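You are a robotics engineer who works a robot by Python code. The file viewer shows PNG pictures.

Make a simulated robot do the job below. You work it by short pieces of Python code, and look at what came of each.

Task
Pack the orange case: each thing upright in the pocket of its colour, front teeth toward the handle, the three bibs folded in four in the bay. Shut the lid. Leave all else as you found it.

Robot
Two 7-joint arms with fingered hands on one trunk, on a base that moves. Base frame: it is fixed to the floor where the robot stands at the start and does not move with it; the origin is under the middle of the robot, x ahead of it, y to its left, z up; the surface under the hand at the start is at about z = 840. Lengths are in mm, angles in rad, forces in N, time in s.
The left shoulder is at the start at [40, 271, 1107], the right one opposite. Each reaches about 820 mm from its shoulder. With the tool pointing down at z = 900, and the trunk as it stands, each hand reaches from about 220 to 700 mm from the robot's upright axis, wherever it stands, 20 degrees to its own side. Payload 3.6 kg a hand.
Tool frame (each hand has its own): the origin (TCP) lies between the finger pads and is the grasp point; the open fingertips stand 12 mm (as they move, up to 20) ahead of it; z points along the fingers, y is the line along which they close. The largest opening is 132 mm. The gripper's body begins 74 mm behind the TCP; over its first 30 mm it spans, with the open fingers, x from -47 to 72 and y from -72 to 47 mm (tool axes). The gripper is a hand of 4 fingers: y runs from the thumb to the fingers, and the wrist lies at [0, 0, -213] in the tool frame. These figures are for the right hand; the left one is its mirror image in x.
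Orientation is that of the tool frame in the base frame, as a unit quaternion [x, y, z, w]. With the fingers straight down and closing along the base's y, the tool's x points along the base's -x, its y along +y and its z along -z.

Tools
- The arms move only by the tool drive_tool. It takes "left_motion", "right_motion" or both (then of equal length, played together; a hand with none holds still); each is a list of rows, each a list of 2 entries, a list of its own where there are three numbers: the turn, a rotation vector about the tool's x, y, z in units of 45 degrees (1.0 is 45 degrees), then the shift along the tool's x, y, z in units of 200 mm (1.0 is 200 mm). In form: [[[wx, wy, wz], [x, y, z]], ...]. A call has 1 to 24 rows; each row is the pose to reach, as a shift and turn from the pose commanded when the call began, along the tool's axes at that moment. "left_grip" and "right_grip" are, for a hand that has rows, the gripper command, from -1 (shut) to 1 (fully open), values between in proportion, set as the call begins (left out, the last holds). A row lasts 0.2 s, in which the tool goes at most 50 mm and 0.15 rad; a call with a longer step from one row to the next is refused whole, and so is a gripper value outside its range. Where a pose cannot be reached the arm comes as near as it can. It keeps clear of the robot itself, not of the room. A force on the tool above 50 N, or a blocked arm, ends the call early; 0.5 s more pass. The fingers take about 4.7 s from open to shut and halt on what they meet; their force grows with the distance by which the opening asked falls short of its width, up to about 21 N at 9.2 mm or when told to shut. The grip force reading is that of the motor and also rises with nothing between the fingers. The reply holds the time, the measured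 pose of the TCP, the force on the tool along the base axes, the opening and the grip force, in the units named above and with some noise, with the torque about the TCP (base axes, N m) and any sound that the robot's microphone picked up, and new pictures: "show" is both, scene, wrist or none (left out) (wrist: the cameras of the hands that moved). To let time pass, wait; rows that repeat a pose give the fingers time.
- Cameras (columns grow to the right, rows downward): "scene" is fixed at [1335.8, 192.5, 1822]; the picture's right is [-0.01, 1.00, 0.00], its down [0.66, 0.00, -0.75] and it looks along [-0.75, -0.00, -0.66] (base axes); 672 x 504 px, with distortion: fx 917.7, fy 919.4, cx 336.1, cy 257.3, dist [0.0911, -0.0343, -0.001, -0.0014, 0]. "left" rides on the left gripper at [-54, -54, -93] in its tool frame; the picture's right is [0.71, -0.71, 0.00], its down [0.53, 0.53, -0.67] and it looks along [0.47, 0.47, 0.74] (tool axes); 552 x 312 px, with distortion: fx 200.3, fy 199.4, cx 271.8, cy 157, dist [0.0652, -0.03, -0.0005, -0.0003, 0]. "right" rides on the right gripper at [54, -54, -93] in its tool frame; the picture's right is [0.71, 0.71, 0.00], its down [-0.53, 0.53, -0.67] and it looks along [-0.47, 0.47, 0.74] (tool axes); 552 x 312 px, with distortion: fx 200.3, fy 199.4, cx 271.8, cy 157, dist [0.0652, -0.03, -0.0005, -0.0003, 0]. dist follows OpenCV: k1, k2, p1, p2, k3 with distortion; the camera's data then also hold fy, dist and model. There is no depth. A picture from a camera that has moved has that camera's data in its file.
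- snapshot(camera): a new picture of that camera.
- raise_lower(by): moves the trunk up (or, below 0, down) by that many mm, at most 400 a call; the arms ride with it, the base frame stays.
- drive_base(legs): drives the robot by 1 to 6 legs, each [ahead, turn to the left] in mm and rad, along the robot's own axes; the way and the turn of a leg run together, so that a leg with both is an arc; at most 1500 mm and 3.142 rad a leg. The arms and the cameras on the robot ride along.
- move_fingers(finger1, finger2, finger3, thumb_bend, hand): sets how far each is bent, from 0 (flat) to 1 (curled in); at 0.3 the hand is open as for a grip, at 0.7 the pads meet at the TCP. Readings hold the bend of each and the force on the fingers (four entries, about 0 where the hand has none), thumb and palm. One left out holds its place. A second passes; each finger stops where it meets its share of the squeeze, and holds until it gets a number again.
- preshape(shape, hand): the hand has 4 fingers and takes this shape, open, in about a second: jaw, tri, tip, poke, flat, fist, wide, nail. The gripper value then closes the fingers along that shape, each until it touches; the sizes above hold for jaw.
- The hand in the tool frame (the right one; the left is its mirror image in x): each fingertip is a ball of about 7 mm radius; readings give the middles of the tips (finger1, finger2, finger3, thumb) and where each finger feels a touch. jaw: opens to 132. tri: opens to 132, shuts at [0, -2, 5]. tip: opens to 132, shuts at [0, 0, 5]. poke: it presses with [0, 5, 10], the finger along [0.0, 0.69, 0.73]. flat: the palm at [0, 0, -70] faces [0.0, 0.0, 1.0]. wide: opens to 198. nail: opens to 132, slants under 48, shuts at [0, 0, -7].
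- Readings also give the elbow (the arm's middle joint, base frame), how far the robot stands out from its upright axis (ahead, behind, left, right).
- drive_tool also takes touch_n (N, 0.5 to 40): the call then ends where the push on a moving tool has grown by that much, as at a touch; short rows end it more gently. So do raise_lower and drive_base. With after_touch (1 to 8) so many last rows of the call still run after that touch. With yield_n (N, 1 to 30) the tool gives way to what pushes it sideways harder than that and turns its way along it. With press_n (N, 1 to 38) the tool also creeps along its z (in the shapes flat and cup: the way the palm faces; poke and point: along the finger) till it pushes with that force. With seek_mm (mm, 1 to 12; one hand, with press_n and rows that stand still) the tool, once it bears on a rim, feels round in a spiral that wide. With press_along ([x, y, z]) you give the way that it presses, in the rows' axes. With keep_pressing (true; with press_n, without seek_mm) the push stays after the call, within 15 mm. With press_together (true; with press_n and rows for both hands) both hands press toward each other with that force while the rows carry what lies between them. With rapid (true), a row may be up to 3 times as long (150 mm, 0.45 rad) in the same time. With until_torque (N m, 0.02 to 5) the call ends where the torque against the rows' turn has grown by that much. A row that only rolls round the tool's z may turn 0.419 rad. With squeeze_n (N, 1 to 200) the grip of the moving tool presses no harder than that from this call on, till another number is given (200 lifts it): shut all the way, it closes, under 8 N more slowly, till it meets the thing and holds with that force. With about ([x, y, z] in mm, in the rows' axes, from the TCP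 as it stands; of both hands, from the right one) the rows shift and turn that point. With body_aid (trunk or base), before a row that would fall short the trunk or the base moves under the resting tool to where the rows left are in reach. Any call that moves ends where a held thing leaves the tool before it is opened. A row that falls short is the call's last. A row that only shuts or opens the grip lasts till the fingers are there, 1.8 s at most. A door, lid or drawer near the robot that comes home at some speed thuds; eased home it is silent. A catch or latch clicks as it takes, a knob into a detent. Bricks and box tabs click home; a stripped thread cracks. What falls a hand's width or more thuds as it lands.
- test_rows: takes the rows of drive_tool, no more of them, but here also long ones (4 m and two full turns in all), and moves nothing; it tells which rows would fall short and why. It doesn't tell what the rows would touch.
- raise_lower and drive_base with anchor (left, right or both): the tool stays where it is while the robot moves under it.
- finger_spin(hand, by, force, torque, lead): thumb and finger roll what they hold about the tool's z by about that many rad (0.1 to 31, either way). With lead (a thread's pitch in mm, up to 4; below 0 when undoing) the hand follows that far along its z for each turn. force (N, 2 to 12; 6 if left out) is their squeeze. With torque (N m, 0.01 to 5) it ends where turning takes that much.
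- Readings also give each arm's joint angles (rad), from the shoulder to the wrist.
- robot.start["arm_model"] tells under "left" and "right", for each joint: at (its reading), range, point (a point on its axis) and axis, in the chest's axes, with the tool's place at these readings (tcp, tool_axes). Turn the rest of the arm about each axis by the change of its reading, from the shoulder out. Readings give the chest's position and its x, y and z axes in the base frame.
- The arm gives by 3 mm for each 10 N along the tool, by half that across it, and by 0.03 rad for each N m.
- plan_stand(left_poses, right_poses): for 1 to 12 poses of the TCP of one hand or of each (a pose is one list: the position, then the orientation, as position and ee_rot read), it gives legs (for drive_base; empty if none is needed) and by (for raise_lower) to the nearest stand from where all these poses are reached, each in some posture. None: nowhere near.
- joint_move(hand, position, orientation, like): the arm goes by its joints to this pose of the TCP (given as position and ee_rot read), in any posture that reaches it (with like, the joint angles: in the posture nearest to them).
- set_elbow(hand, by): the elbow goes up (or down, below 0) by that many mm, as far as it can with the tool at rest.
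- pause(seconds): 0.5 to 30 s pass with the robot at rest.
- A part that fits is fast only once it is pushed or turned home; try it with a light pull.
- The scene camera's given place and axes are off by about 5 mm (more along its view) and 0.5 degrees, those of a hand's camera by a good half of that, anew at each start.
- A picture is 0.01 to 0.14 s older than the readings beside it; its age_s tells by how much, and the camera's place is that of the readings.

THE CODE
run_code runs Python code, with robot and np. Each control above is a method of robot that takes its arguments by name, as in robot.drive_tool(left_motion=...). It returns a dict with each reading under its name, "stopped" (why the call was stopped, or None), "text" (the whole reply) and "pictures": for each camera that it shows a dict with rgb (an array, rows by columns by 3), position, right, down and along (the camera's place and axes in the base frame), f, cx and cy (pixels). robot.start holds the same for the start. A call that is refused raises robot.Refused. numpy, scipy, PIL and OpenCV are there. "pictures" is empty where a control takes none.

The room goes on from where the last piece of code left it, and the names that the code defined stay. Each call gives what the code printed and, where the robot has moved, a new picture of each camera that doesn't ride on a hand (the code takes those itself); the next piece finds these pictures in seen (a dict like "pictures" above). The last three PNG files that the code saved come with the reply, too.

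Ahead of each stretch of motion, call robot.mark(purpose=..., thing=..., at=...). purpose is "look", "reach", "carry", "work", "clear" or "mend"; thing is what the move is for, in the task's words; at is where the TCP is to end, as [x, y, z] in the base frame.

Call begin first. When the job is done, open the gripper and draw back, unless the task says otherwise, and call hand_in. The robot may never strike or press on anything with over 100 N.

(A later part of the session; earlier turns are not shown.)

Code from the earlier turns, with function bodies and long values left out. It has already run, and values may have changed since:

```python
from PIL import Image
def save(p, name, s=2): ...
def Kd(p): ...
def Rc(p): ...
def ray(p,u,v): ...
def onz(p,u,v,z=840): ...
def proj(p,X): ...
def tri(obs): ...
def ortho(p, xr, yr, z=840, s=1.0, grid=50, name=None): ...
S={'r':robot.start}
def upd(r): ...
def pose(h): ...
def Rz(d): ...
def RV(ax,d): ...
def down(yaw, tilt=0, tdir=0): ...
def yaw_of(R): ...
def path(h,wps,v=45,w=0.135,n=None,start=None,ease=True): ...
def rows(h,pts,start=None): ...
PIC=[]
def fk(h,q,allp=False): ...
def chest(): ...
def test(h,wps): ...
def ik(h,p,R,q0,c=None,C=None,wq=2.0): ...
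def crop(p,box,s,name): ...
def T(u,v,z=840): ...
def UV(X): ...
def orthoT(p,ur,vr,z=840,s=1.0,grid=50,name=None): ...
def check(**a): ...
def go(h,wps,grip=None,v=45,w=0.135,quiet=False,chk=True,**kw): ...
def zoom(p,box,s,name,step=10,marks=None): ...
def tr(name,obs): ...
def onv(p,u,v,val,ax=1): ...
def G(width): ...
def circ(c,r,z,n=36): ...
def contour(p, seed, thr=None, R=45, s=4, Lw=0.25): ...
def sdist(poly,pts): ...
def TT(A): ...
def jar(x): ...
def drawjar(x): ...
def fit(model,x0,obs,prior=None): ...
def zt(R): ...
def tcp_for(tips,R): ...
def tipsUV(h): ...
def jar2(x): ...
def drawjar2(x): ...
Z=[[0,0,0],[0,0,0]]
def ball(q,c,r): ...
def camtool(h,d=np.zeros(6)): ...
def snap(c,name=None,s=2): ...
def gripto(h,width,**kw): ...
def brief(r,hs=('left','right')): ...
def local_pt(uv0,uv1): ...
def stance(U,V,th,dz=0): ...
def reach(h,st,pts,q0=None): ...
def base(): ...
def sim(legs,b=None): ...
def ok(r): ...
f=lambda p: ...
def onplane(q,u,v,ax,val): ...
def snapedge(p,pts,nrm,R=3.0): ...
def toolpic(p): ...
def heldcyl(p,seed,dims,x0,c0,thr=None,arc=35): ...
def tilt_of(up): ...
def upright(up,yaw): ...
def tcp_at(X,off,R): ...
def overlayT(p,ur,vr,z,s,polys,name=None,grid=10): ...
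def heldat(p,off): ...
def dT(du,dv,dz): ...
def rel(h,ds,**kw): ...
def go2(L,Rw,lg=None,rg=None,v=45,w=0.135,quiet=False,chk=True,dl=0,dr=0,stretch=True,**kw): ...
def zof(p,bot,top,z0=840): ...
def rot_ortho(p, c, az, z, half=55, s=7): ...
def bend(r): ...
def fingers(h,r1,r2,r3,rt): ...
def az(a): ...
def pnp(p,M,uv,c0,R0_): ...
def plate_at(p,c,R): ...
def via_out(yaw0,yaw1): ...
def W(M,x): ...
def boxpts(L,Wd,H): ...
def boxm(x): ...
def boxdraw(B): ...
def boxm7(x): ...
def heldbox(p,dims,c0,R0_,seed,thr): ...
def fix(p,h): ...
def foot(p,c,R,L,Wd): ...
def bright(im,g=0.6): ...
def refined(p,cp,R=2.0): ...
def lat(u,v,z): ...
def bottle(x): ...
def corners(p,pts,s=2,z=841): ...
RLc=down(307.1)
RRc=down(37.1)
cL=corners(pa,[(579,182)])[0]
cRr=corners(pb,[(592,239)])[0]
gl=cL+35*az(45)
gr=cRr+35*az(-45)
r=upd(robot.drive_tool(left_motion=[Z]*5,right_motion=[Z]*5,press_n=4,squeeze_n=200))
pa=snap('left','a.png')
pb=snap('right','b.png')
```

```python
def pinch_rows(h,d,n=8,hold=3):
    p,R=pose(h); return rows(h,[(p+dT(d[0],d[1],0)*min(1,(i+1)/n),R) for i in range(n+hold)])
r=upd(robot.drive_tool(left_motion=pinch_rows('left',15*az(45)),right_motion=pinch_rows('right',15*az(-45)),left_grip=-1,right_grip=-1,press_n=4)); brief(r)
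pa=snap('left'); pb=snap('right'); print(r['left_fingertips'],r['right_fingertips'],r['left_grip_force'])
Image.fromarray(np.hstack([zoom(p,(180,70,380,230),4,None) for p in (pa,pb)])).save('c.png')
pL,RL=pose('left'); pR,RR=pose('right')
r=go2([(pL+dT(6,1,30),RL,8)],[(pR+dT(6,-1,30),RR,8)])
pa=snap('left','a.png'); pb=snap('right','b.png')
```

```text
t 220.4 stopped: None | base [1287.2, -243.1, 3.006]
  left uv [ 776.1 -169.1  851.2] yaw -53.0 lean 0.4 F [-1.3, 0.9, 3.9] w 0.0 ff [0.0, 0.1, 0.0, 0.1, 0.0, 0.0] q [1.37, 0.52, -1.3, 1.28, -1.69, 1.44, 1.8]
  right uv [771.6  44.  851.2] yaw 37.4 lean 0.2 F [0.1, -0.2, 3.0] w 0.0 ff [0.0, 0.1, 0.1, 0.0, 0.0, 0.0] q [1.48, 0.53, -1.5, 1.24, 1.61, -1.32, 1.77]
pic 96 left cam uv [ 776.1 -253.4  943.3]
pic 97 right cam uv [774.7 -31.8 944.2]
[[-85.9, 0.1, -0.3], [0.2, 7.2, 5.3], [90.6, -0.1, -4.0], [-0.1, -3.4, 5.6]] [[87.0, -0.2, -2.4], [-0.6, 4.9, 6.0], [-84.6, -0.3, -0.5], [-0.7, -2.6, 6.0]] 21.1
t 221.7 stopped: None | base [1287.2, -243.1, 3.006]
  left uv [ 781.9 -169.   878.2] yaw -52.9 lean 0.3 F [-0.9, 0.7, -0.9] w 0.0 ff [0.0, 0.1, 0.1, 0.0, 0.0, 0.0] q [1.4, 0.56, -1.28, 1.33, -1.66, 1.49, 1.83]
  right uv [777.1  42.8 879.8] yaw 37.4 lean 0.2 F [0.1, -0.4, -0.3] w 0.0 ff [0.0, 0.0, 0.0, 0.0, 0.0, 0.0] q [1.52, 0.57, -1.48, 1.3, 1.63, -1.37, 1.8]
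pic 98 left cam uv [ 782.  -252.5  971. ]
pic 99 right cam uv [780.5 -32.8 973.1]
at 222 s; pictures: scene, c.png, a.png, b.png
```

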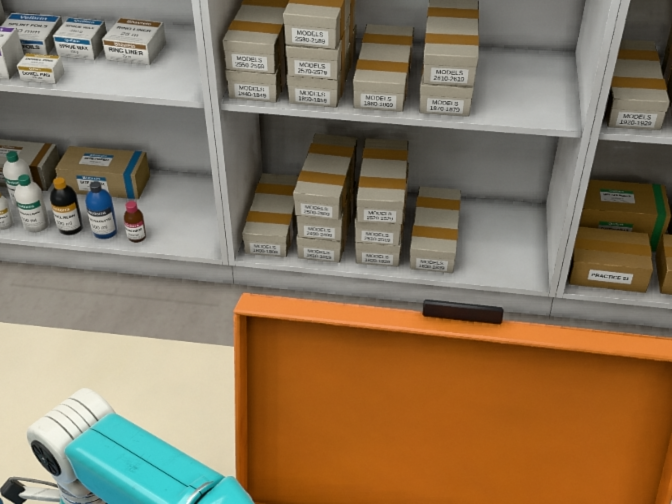

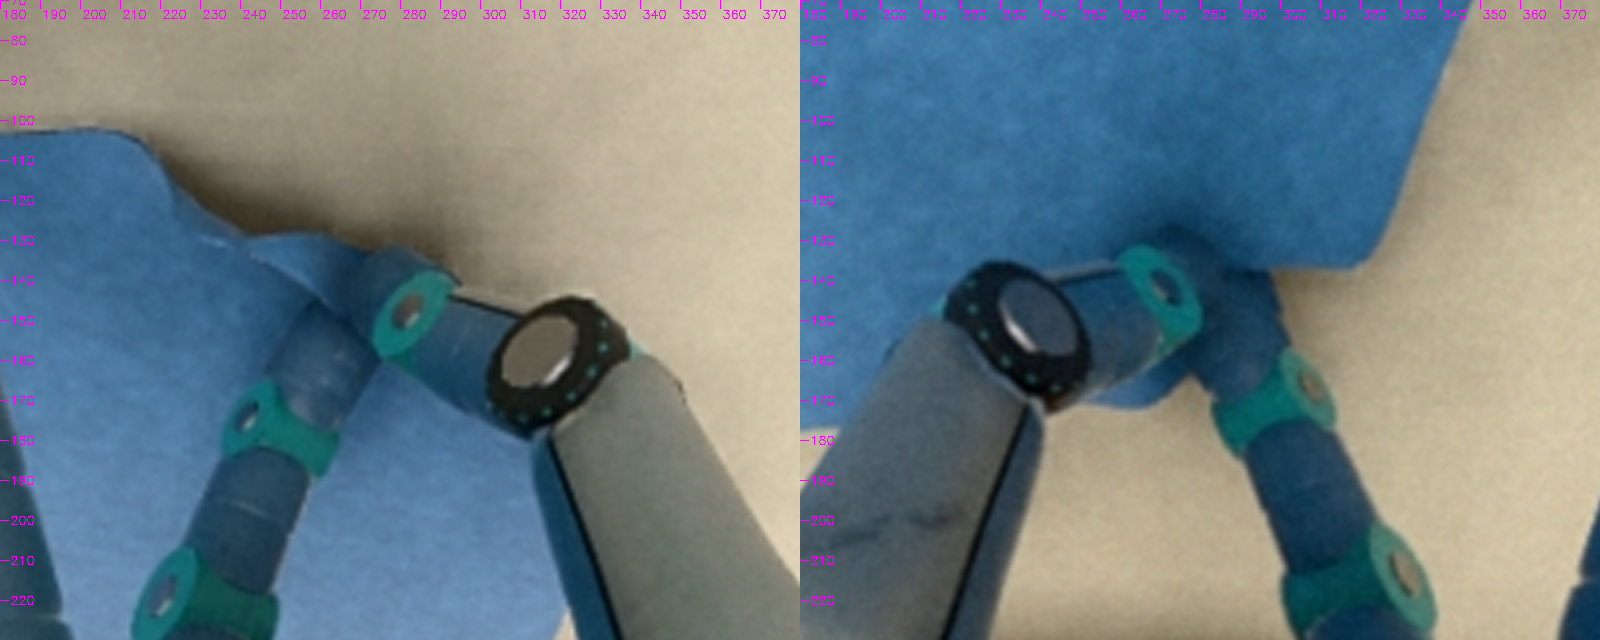

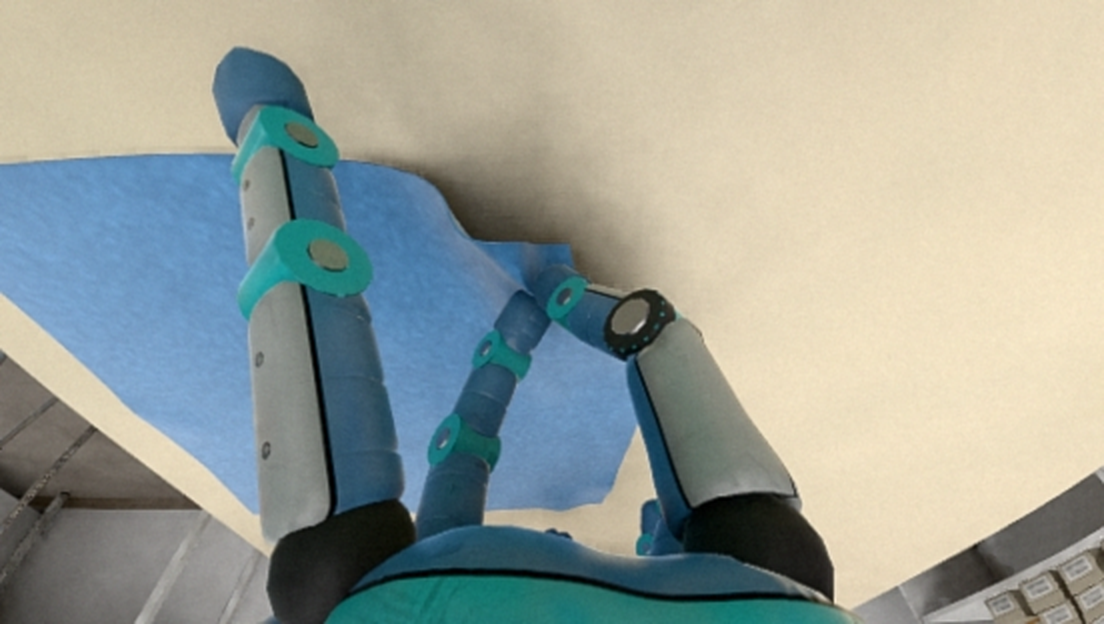

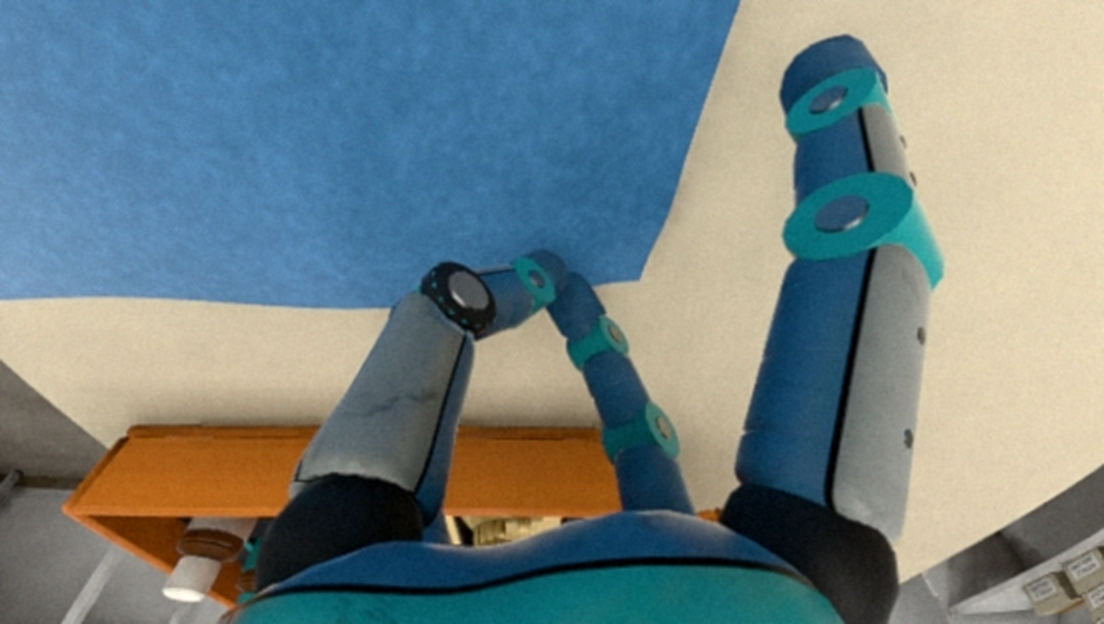

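```python
print(S['r']['left_fingertips'],S['r']['right_fingertips'],S['r']['left_grip_force'],S['r']['right_grip_force'],S['r'].get('left_touch'),S['r'].get('right_touch'))
print(corners(pb,[(641,280),(300,305),(150,297),(700,110)]))
Image.fromarray(bright(np.hstack([zoom(p,(215,100,335,200),7,None) for p in (PIC[96],PIC[97])]),0.8)).save('c.png')
Image.fromarray(bright(np.hstack([zoom(p,(215,100,335,200),7,None) for p in (pa,pb)]),0.8)).save('b.png')
```

```text
[[-82.3, 0.6, 2.6], [0.2, 7.2, 5.3], [76.5, -0.2, 3.5], [-0.1, -3.4, 5.6]] [[78.7, 0.0, 2.9], [-0.6, 4.9, 6.0], [-84.3, -0.6, -0.7], [-0.1, -2.3, 4.9]] 21.0 3.1 None None
[[740.5  65.7]
 [883.9  80.7]
 [942.9  77. ]
 [734.    2.4]]
at 222 s; pictures: c.png, b.png
```

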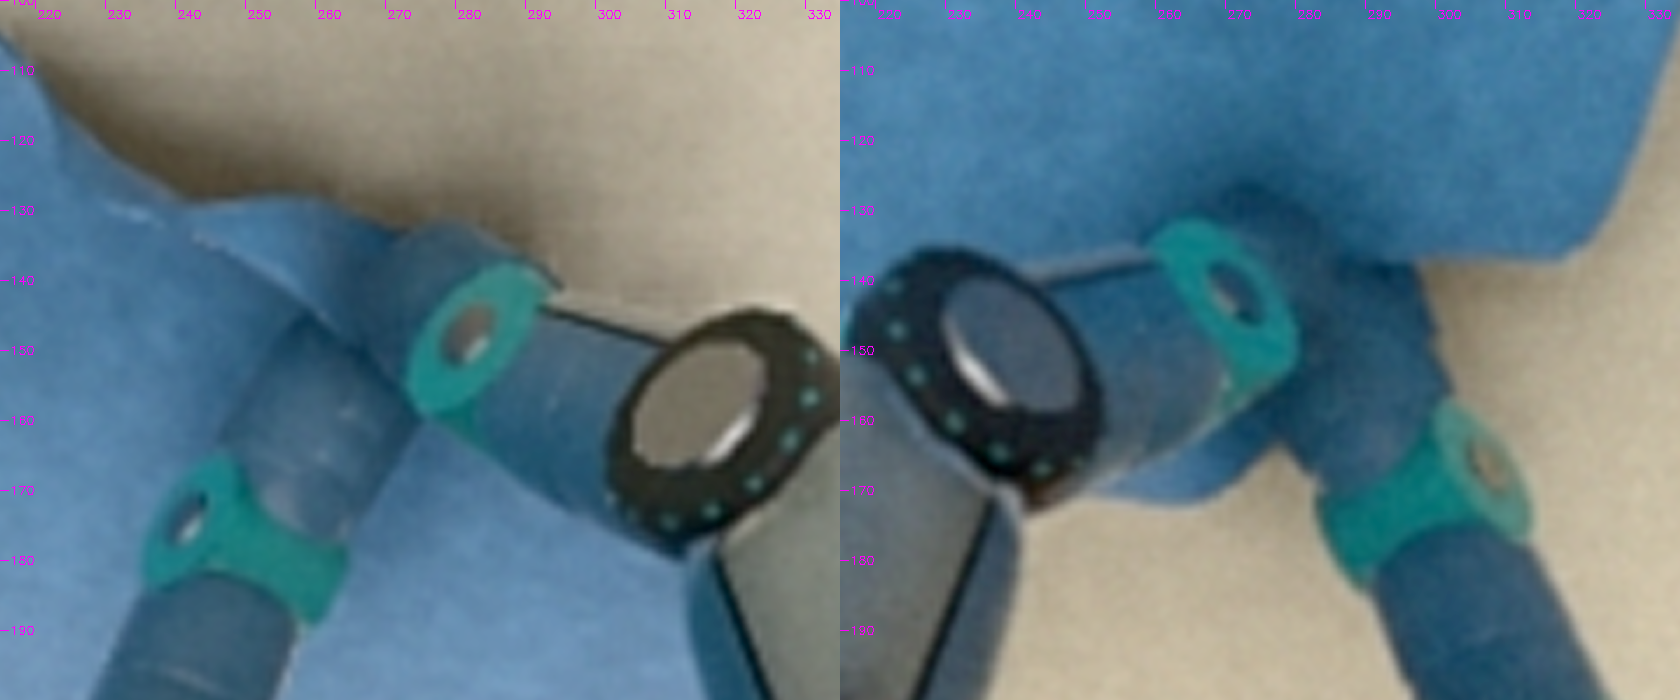

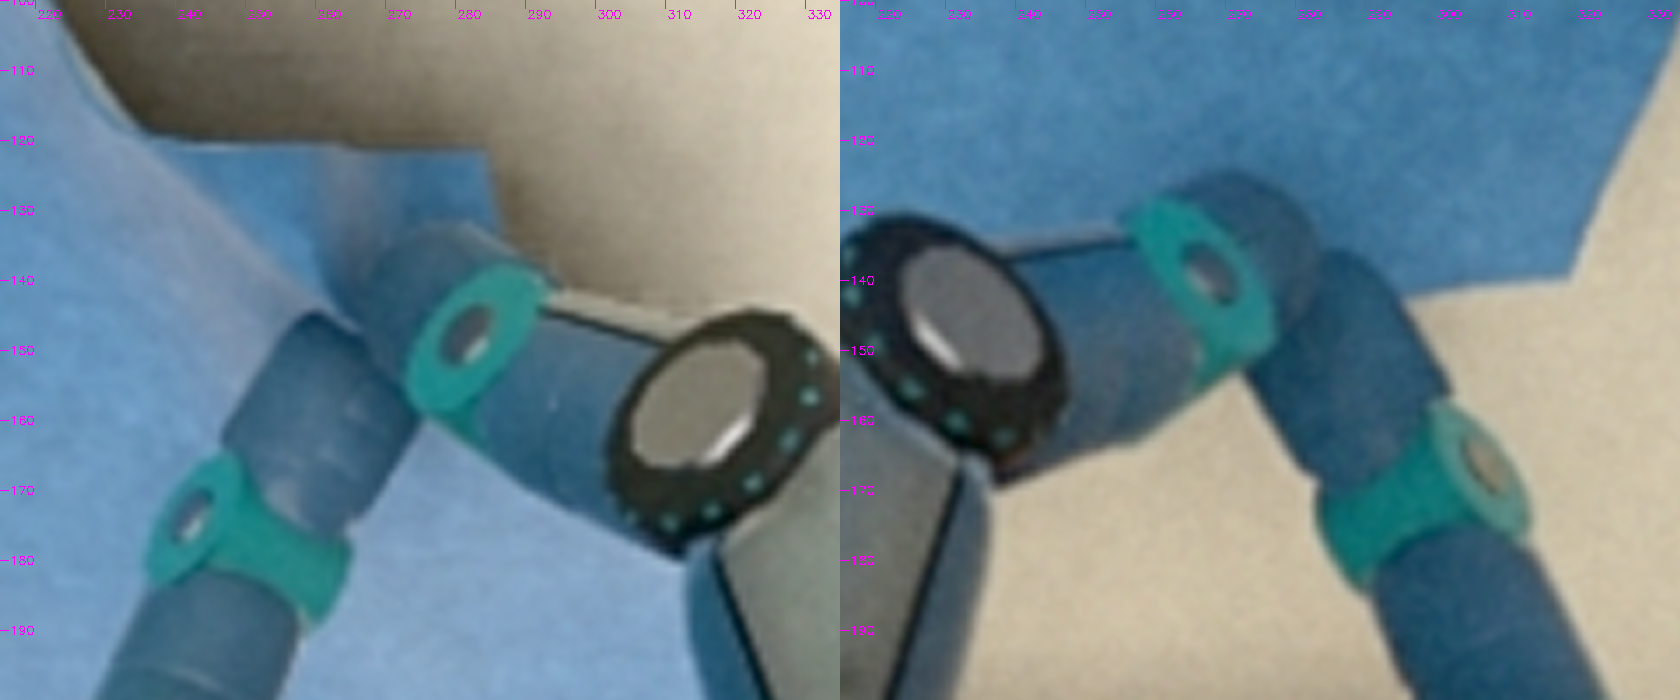

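```python
def pinch(h,g,R,width=50,inward=(0,0),press=4,zup=None,n=None):
    p,_=pose(h)
    ok(go(h,[(T(g[0],g[1],zup or max(868,UV(p)[2])),R,12),(T(g[0],g[1],857),R,8)],grip=G(width),quiet=True))
    if abs(S['r'][h+'_width']-width)>5: gripto(h,width)
    r=upd(robot.drive_tool(**{h+'_motion':[Z]*4},press_n=press)); 
    r=upd(robot.drive_tool(**{h+'_motion':pinch_rows(h,inward,n or int(width/5.5)),h+'_grip':-1},press_n=press)); brief(r,(h,))
    print('grip force',r[h+'_grip_force'],r[h+'_fingertips']); return r
robot.mark(purpose='mend',thing='blue bib',at=T(770,38,852).tolist())
gr=np.array([740.5,65.7])+43*az(-42)
r=pinch('right',gr,RRc,50,10*az(-45),4)
pa=snap('right','a.png')
```

```text
t 227.3 stopped: None | base [1287.2, -243.1, 3.006]
  right uv [780.   29.5 851.5] yaw 36.9 lean 0.3 F [0.0, -0.7, 2.2] w 0.0 ff [0.0, 0.0, 0.0, 0.0, 0.0, 0.0] q [1.48, 0.51, -1.48, 1.26, 1.6, -1.34, 1.82]
grip force 21.3 [[89.7, 0.0, -4.3], [0.3, 8.7, 5.2], [-86.5, -0.6, -1.8], [-0.5, -2.9, 5.5]]
pic 100 right cam uv [782.3 -46.3 944.4]
at 227 s; pictures: scene, a.png
```

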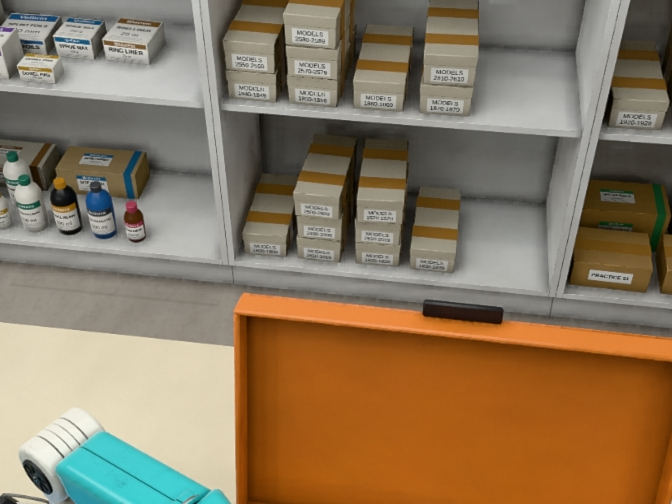

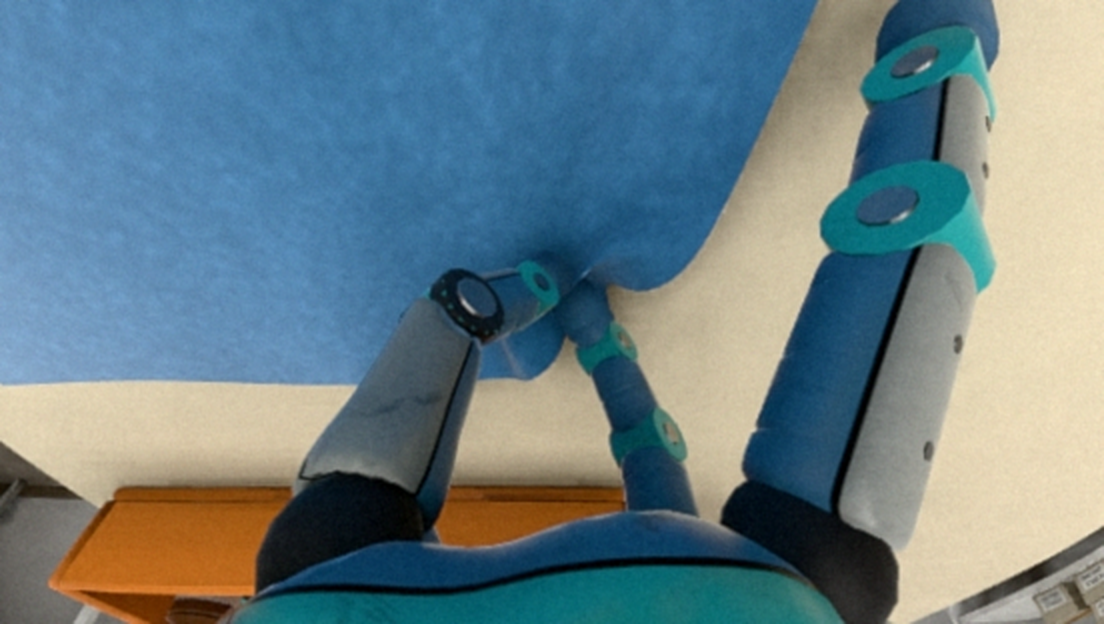

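```python
def arc(a,b,h,R,n=9,z0=852,z1=864):
    a=np.array(a,float); b=np.array(b,float); o=[]
    for t in np.linspace(0,np.pi,n+1)[1:]:
        s=(1-np.cos(t))/2; s=0.5*s+0.5*t/np.pi; o.append((T(*(a+(b-a)*s),z0+(z1-z0)*s+h*np.sin(t)),R))
    return o
pL,RL=pose('left'); pR,RR=pose('right')
robot.mark(purpose='work',thing='blue bib',at=T(997,-172,868).tolist())
wl=arc(UV(pL)[:2],(997,-172),70,RLc,z0=872,z1=868); wr=arc(UV(pR)[:2],(988,46),78,RRc,z1=868)
r=ok(go2(wl[:5],wr[:5],v=22)); print(r['left_grip_force'],r['right_grip_force'])
pa=snap('left'); pb=snap('right')
r=ok(go2(wl[5:],wr[5:],v=22)); print(r['left_grip_force'],r['right_grip_force'])
pc=snap('left','a.png'); pd=snap('right','b.png')
Image.fromarray(np.hstack([pa['rgb'],pb['rgb']])).resize((1656,468),Image.LANCZOS).save('c.png')
```

```text
t 229.4 stopped: None | base [1287.2, -243.1, 3.006]
  left uv [ 904.7 -170.3  939.3] yaw -52.9 lean 0.3 F [-0.4, 2.2, -1.2] w 0.0 ff [0.0, 0.1, 0.0, 0.0, 0.0, 0.1] q [1.44, 0.74, -1.22, 1.92, -1.58, 1.59, 2.25]
  right uv [899.  39. 937.] yaw 36.8 lean 0.4 F [-0.4, -2.0, -0.1] w 0.0 ff [0.1, 0.0, 0.0, 0.1, 0.1, 0.0] q [1.6, 0.76, -1.42, 1.9, 1.65, -1.42, 2.24]
21.1 20.2
pic 101 left cam uv [ 903.8 -254.  1031.9]
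pic 102 right cam uv [ 902.4  -37.4 1029.5]
t 231.5 stopped: None | base [1287.2, -243.1, 3.006]
  left uv [ 996.9 -170.6  867.6] yaw -53.0 lean 0.3 F [-0.1, 6.2, -0.5] w 0.0 ff [0.0, 0.0, 0.0, 0.0, 0.0, 0.1] q [1.29, 0.71, -1.34, 2.23, -1.8, 1.53, 2.55]
  right uv [989.   44.8 867.4] yaw 37.6 lean 0.4 F [-0.4, -6.0, -0.1] w 0.0 ff [0.0, 0.0, 0.0, 0.0, 0.0, 0.1] q [1.47, 0.75, -1.52, 2.2, 1.42, -1.34, 2.53]
20.8 21.0
pic 103 left cam uv [ 997.1 -254.7  959.9]
pic 104 right cam uv [992.2 -30.5 960.7]
at 231 s; pictures: scene, a.png, b.png, c.png
```

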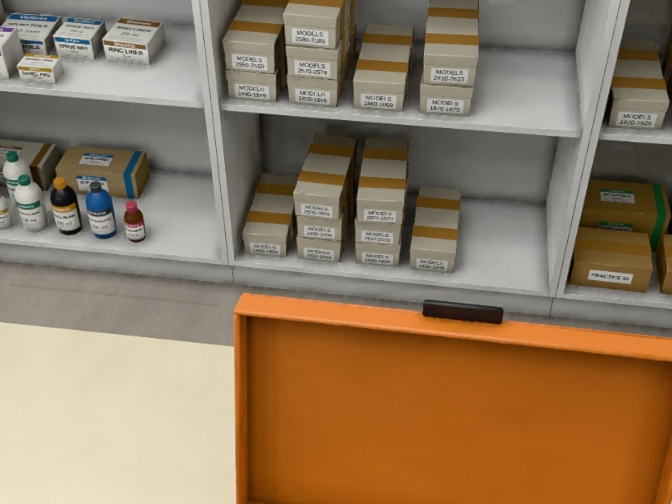

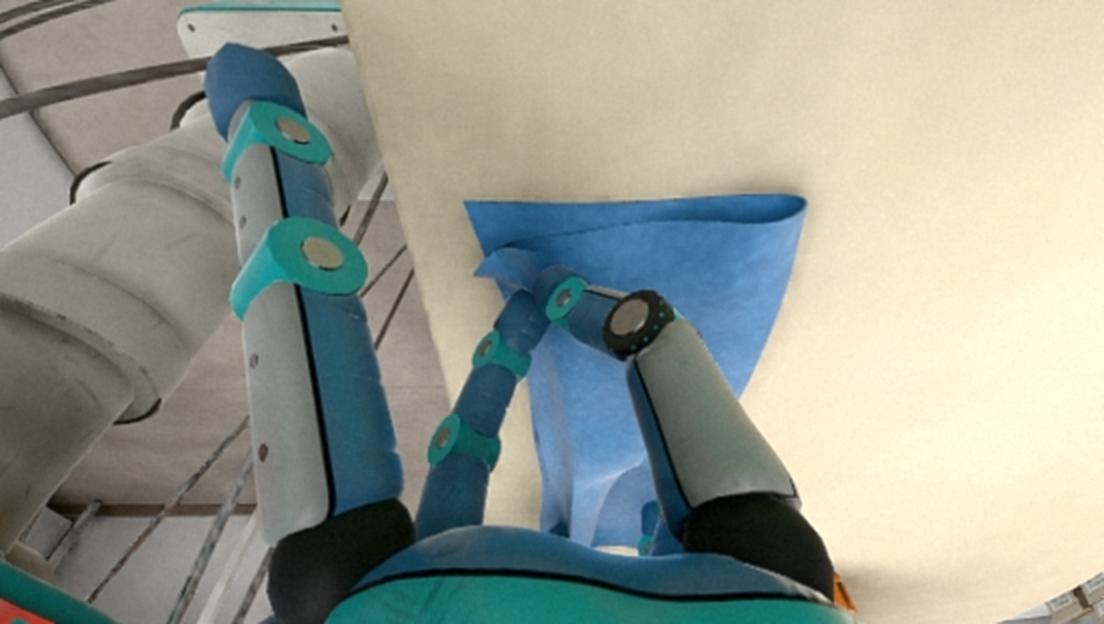

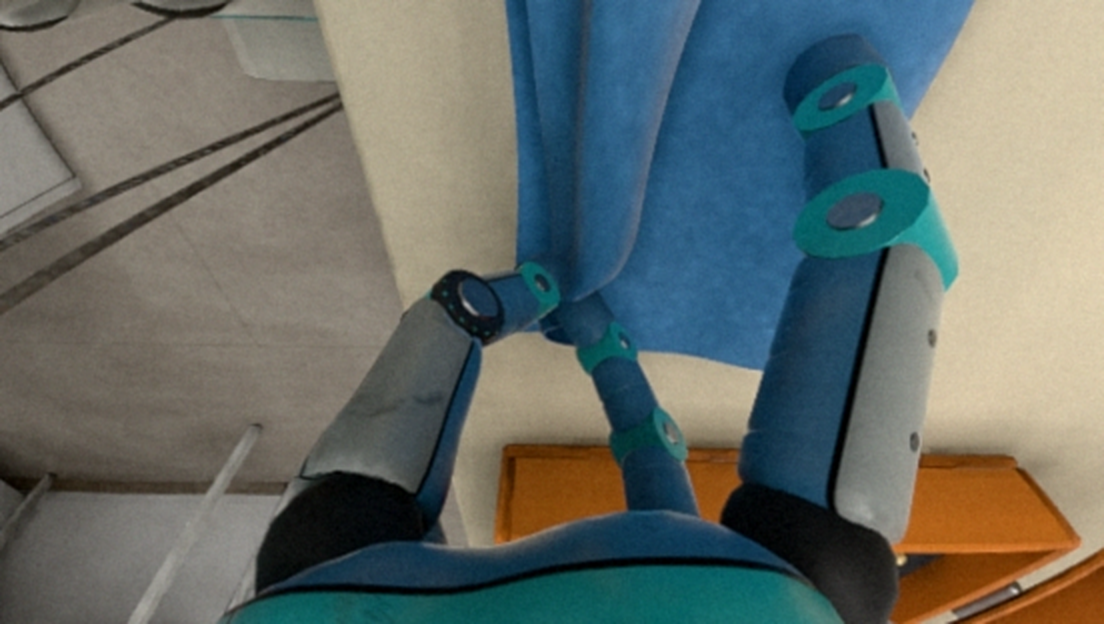

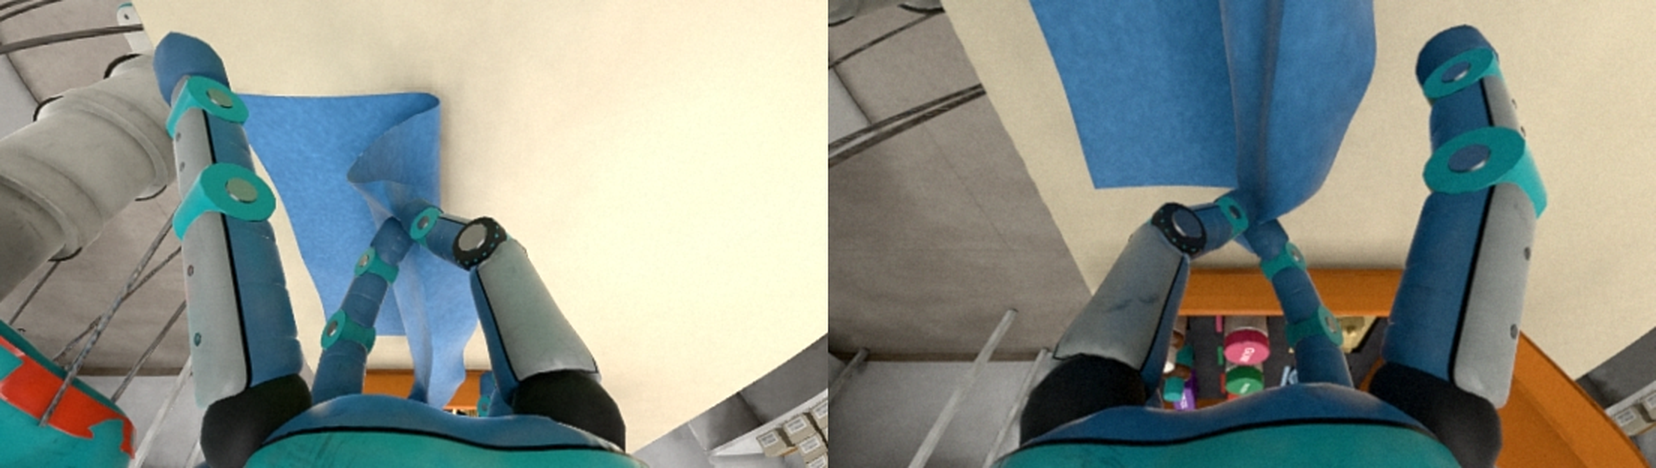

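```python
print(corners(pc,[(464,201),(807,203)],z=843))
robot.mark(purpose='clear',thing='blue bib',at=T(990,-185,960).tolist())
pL,RL=pose('left'); pR,RR=pose('right')
r=upd(robot.drive_tool(left_motion=[Z],right_motion=[Z],left_grip=G(30),right_grip=G(30))); brief(r)
r=ok(go2([(pL+[0,0,30],RL,15),(T(960,-215,980),RL)],[(pR+[0,0,30],RR,15),(T(950,90,980),RR)],lg=G(50),rg=G(50),v=35))
pa=snap('left','a.png'); pb=snap('right','b.png')
orthoT(pa,(800,1080),(-260,140),z=845,s=3,grid=20,name='c.png');
```

```text
[[1021.6 -196.3]
 [ 915.2 -194.8]]
t 233.6 stopped: None | base [1287.2, -243.1, 3.006]
  left uv [ 997.6 -169.4  867.3] yaw -52.9 lean 0.4 F [-0.7, 0.6, -0.7] w 30.7 ff [0.1, 0.1, 0.0, 0.1, 0.1, 0.1] q [1.29, 0.71, -1.33, 2.23, -1.8, 1.53, 2.55]
  right uv [990.   44.1 866.8] yaw 37.7 lean 0.6 F [0.1, -0.5, 0.0] w 31.4 ff [0.0, 0.0, 0.0, 0.1, 0.1, 0.0] q [1.47, 0.75, -1.52, 2.2, 1.42, -1.33, 2.53]
t 235.7 stopped: None | base [1287.2, -243.1, 3.006]
  left uv [ 959.6 -216.   979.3] yaw -52.9 lean 0.4 F [-0.7, 0.8, -1.1] w 50.0 ff [0.0, 0.0, 0.0, 0.1, 0.1, 0.0] q [1.44, 0.92, -1.11, 2.21, -1.47, 1.64, 2.37]
  right uv [949.3  91.9 981.5] yaw 37.2 lean 0.1 F [0.2, -0.2, -0.2] w 50.0 ff [0.0, 0.1, 0.0, 0.0, 0.1, 0.0] q [1.62, 0.99, -1.33, 2.18, 1.74, -1.47, 2.29]
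pic 105 left cam uv [ 960.1 -299.1 1072.7]
pic 106 right cam uv [ 952.9   16.  1074.4]
at 236 s; pictures: scene, a.png, b.png, c.png
```

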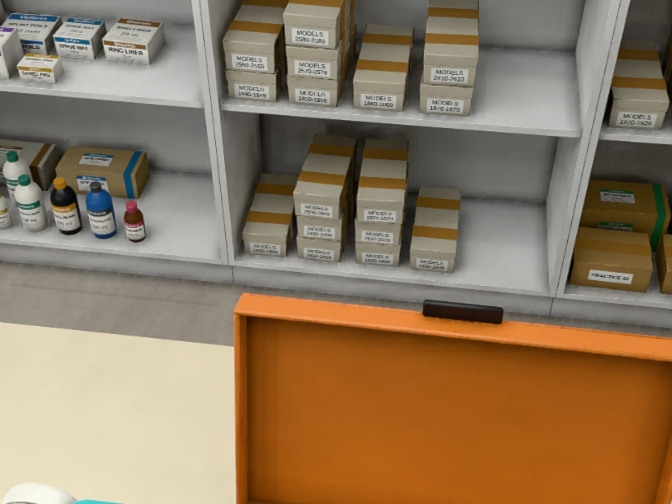

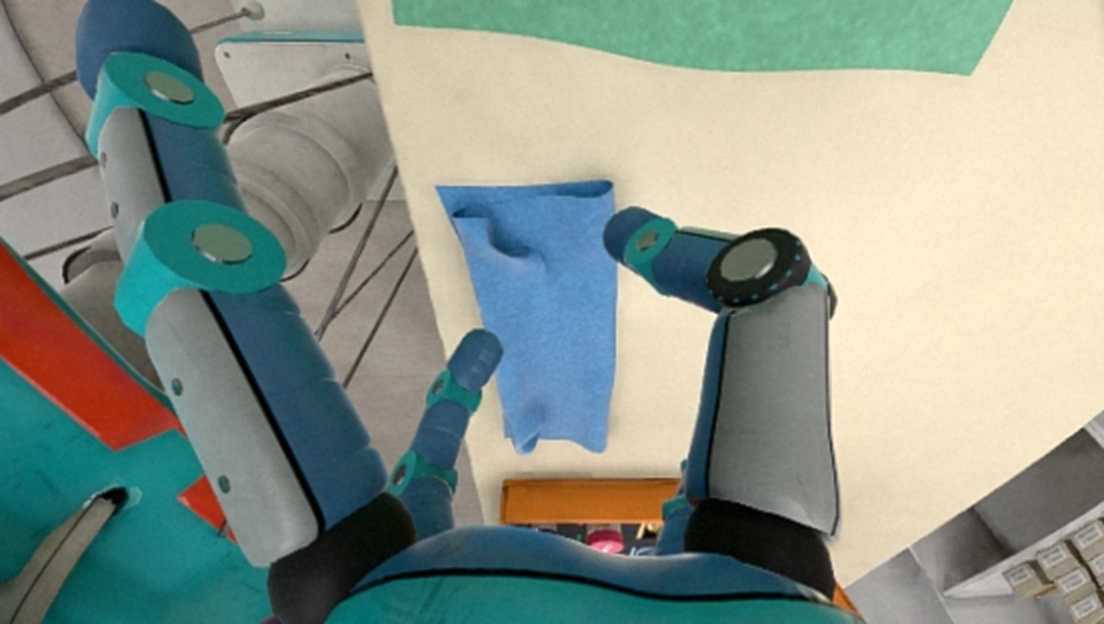

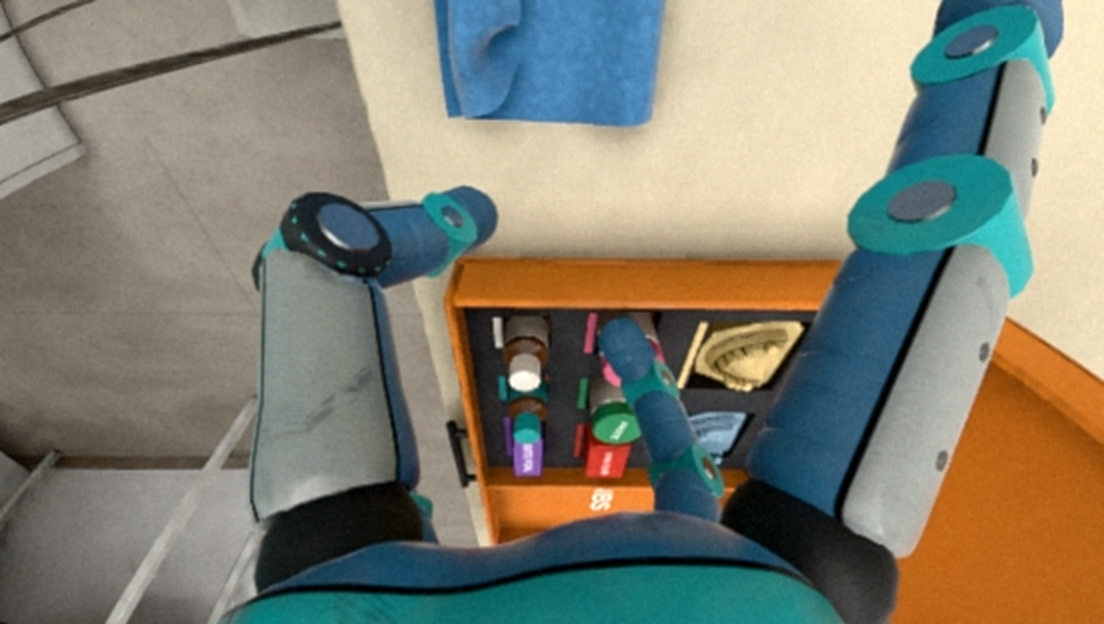

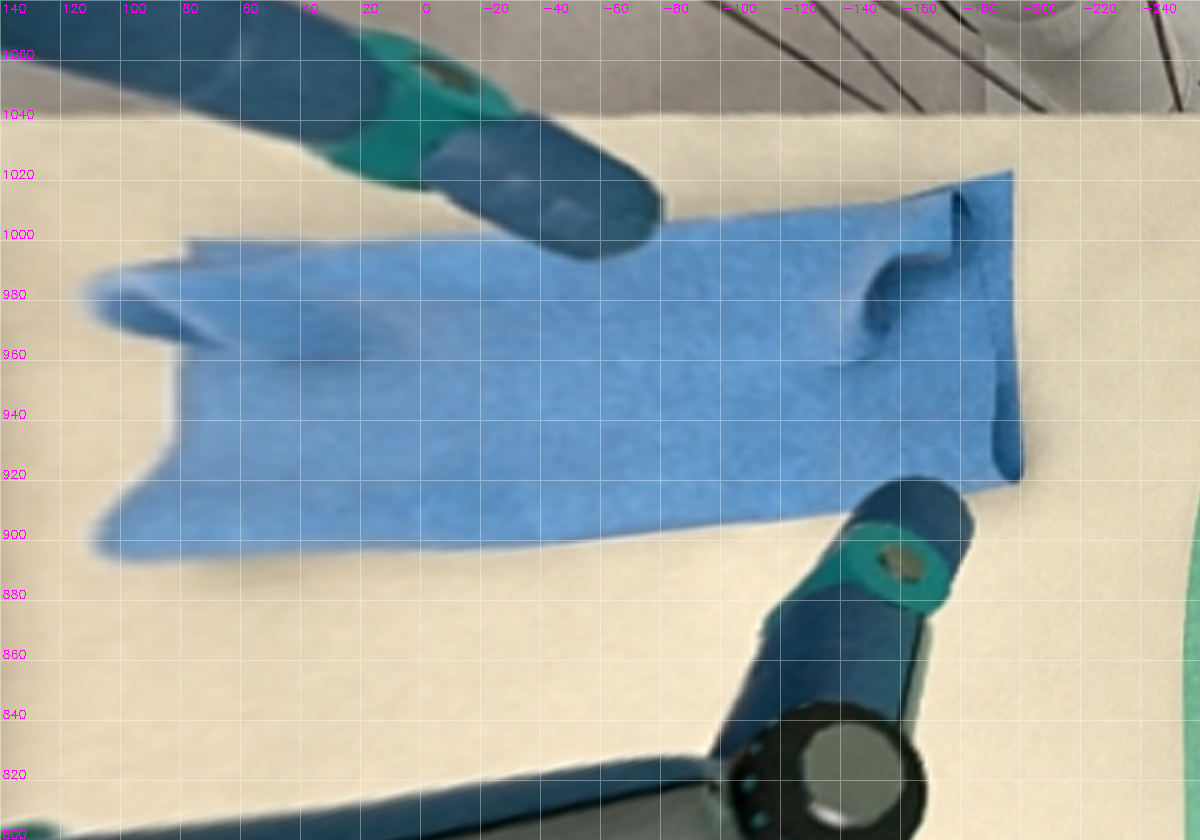

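```python
import inspect
pl=snap('left','l.png'); pr=snap('right','r.png')
print(base(), UV(pose('left')[0]), UV(pose('right')[0]))
```

```text
pic 107 left cam uv [ 960.1 -299.1 1072.7]
pic 108 right cam uv [ 952.9   16.  1074.4]
[1308.4  -63.9  180.1] [ 959.6 -216.   979.3] [949.3  91.9 981.5]
at 236 s; pictures: l.png, r.png
```

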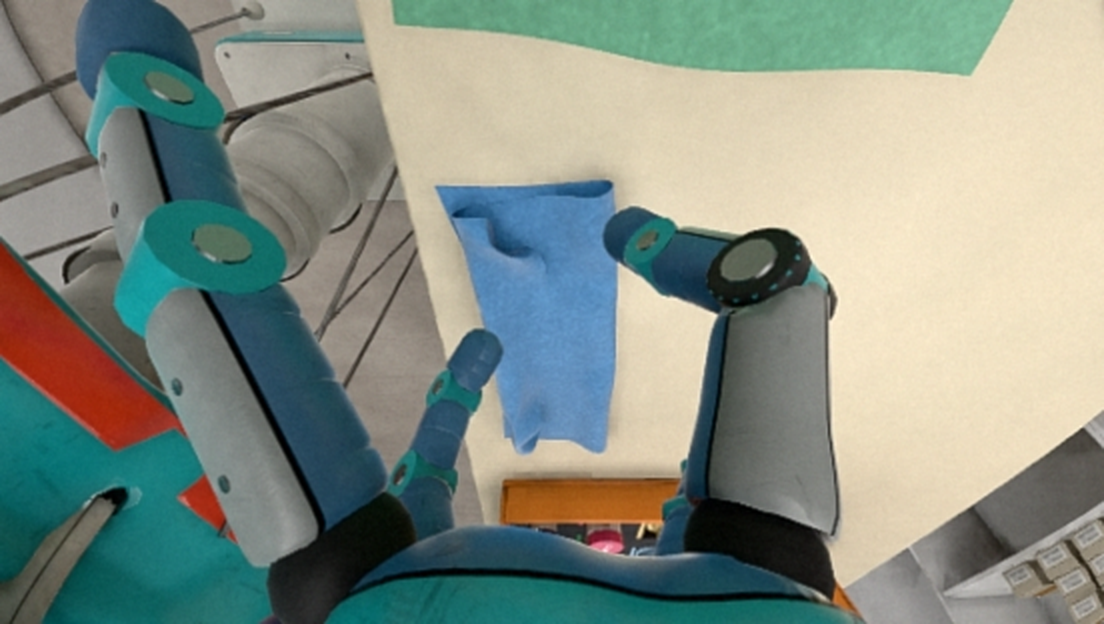

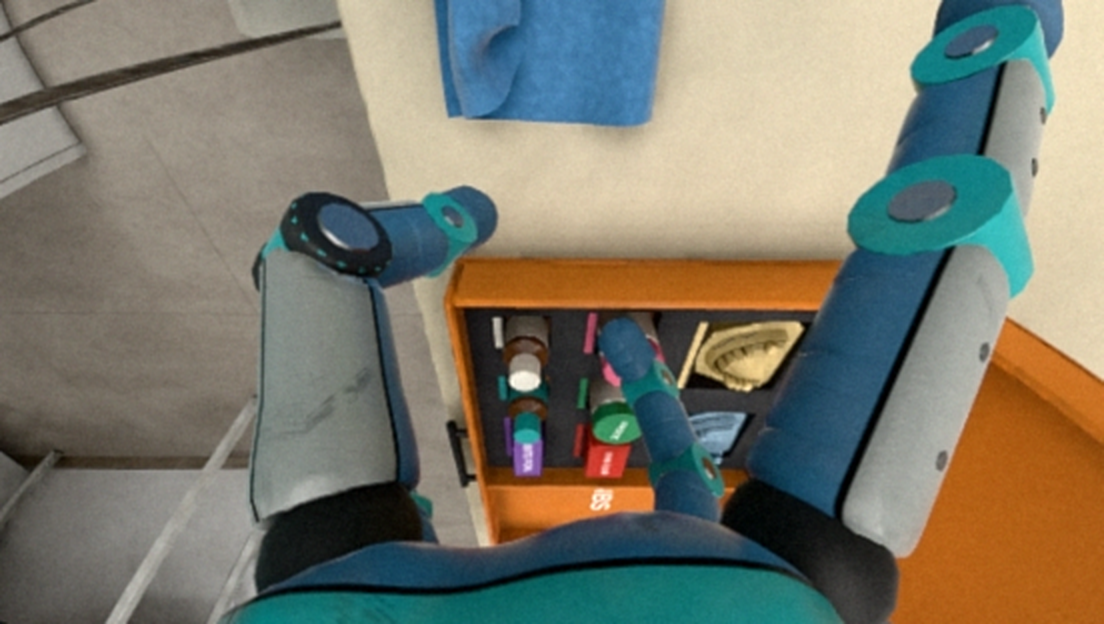

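```python
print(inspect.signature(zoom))
zoom(pl,(195,70,335,240),6,'a.png')
zoom(pr,(200,0,350,80),7,'b.png')
orthoT(pl,(820,1060),(-240,140),845,2.5,20,'c.png')
print(corners(pl,[(437,186),(612,182),(605,450),(505,437),(452,214)]))
print(corners(pr,[(448,117),(648,123),(435,0),(665,0)]))
```

```text
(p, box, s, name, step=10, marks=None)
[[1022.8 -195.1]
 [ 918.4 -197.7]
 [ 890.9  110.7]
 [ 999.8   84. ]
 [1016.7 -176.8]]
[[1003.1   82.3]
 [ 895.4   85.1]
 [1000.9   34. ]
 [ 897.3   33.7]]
at 236 s; pictures: a.png, b.png, c.png
```

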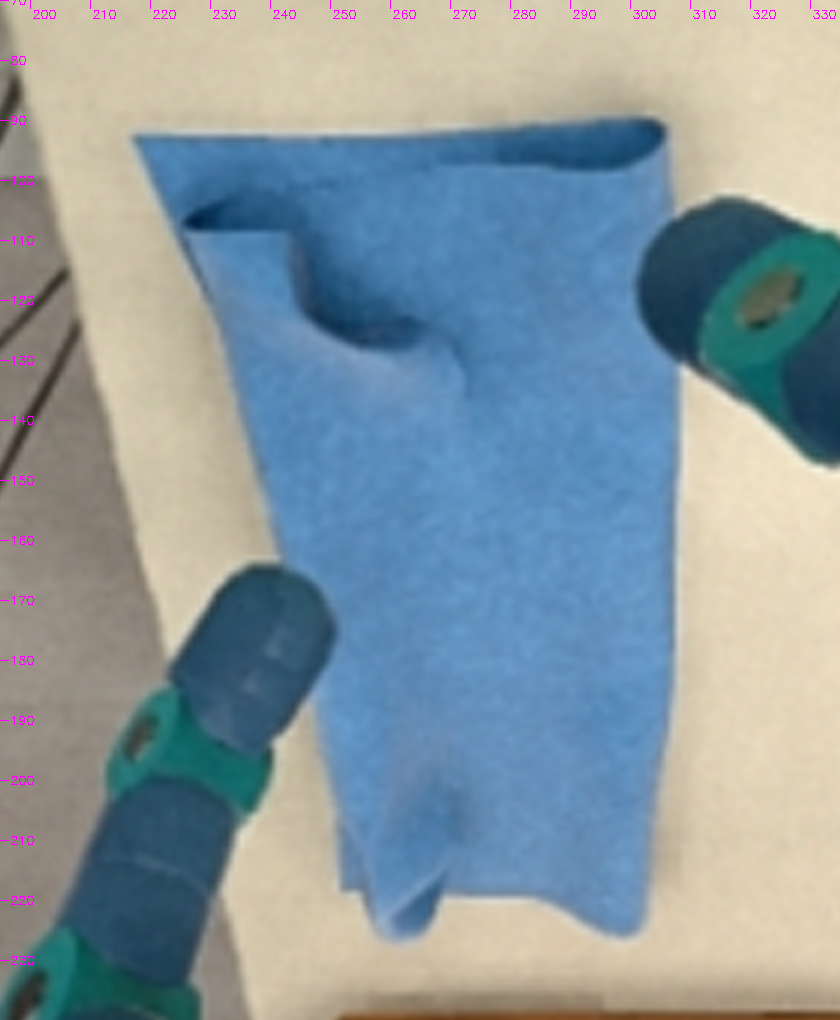

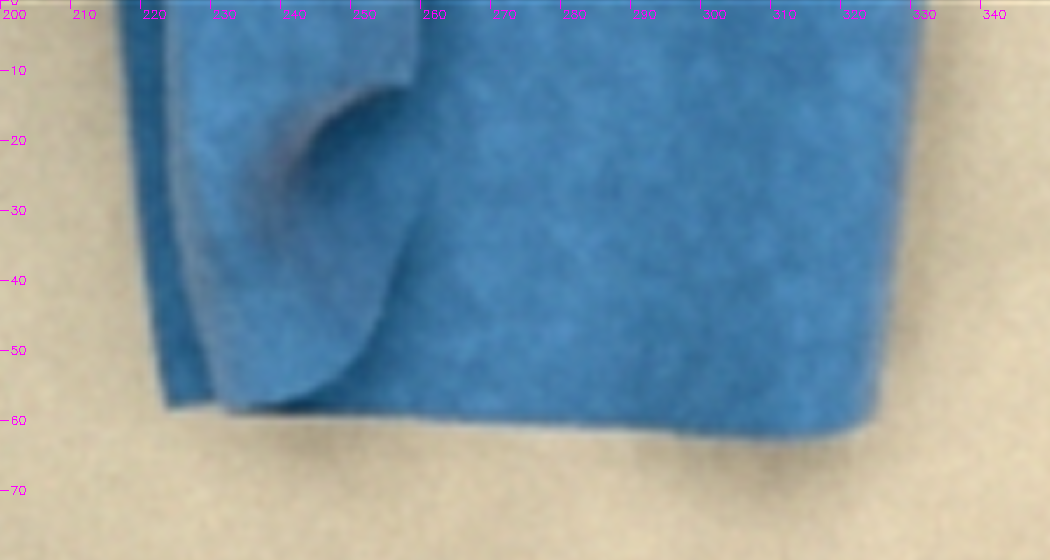

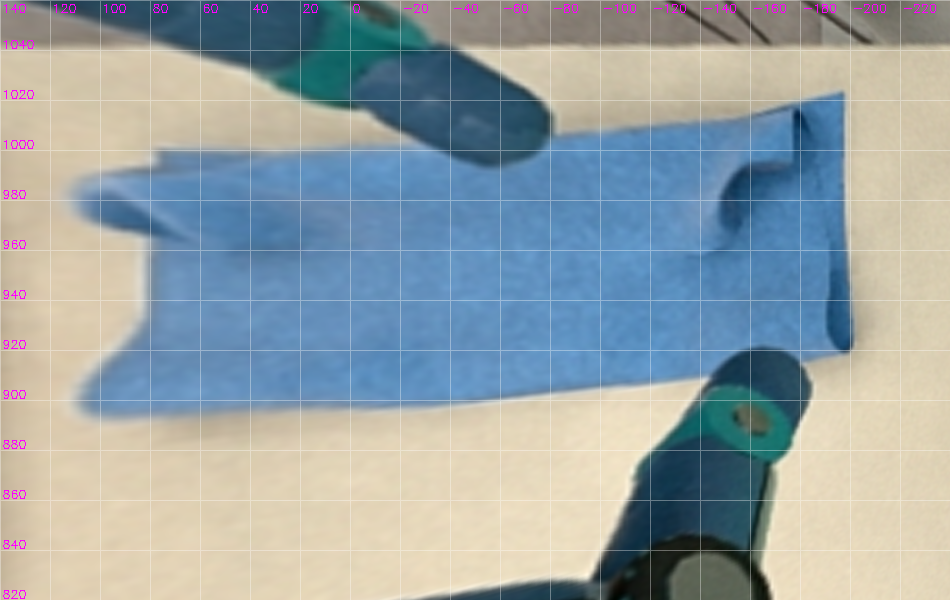

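```python
print(S['r']['left_fingertips'],S['r']['right_fingertips'])
print({k:v for k,v in S['r'].items() if k not in('text','pictures')})
print('case wall foot',corners(pr,[(465,259),(650,259),(830,261)],z=840))
print('case wall top',corners(pr,[(447,303),(650,305),(810,308)],z=884))
print('hem edge',corners(pr,[(516,2),(516,24),(520,56),(500,106)],z=848))
print('apex R',corners(pr,[(665,0),(658,60),(650,115)],z=849))
print('apex L',corners(pl,[(612,186),(614,220),(615,260),(614,340)],z=849))
```

```text
[[-95.8, 0.6, -10.5], [0.0, 32.0, 5.3], [95.5, -0.2, -8.3], [-0.5, -31.6, 5.3]] [[96.0, -0.2, -9.0], [-0.6, 30.0, 5.3], [-95.6, 0.4, -9.5], [0.1, -31.0, 5.2]]
{'stopped': None, 'time': 235.7, 'left_position': [920.8, -345.8, 979.3], 'left_ee_rot': [0.445, 0.895, -0.003, -0.001], 'left_force': [-0.7, 0.8, -1.1], 'left_ft_torque': [-0.11, -0.1, 0.0], 'left_width': 50.0, 'left_grip_force': 0.1, 'left_shape': 'tip', 'left_bend': [0.06, 0.55, 0.06, 0.55], 'left_finger forces': [0.0, 0.0, 0.0, 0.1, 0.1, 0.0], 'left_fingertips': [[-95.8, 0.6, -10.5], [0.0, 32.0, 5.3], [95.5, -0.2, -8.3], [-0.5, -31.6, 5.3]], 'left_joint angles': [1.436, 0.925, -1.114, 2.206, -1.471, 1.644, 2.367], 'left_elbow': [909.1, -633.0, 1172.0], 'right_position': [952.9, -39.4, 981.5], 'right_ee_rot': [-0.319, 0.948, 0.0, -0.001], 'right_force': [0.2, -0.2, -0.2], 'right_ft_torque': [0.04, 0.03, 0.01], 'right_width': 50.0, 'right_grip_force': 0.0, 'right_shape': 'tip', 'right_bend': [0.06, 0.55, 0.05, 0.55], 'right_finger forces': [0.0, 0.1, 0.0, 0.0, 0.1, 0.0], 'right_fingertips': [[96.0, -0.2, -9.0], [-0.6, 30.0, 5.3], [-95.6, 0.4, -9.5], [0.1, -31.0, 5.2]], 'right_joint angles': [1.618, 0.991, -1.332, 2.176, 1.74, -1.47, 2.293], 'right_elbow': [1040.0, 235.9, 1220.2], "left joints allow a turn about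 the tool's z of": [5.236, -0.524], "right joints allow a turn about the tool's z of": [0.698, -5.236], 'trunk travel left (down, up)': [-415.0, 261.0], 'robot x, y, heading': [1287.2, -243.1, 3.006], 'stands out': [430.0, 260.0, 500.0, 500.0], 'chest position': [1274.9, -241.8, 1137.7], 'chest axes': [[-0.9897, 0.1395, -0.033], [-0.1396, -0.9902, 0.0001], [-0.0327, 0.0047, 0.9995]]}
case wall foot [[1006.3  173.6]
 [ 877.7  173.7]
 [ 754.6  176.2]]
case wall top [[1011.6  176.7]
 [ 885.6  178.4]
 [ 787.4  181. ]]
hem edge [[964.2  33.8]
 [964.5  41.5]
 [963.2  53.6]
 [974.2  74.9]]
apex R [[899.2  33.1]
 [897.8  55.1]
 [897.1  78.9]]
apex L [[ 919.6 -198.8]
 [ 915.7 -177.1]
 [ 911.5 -147.5]
 [ 903.1  -71.1]]
at 236 s; pictures: none, as the robot has not moved
```

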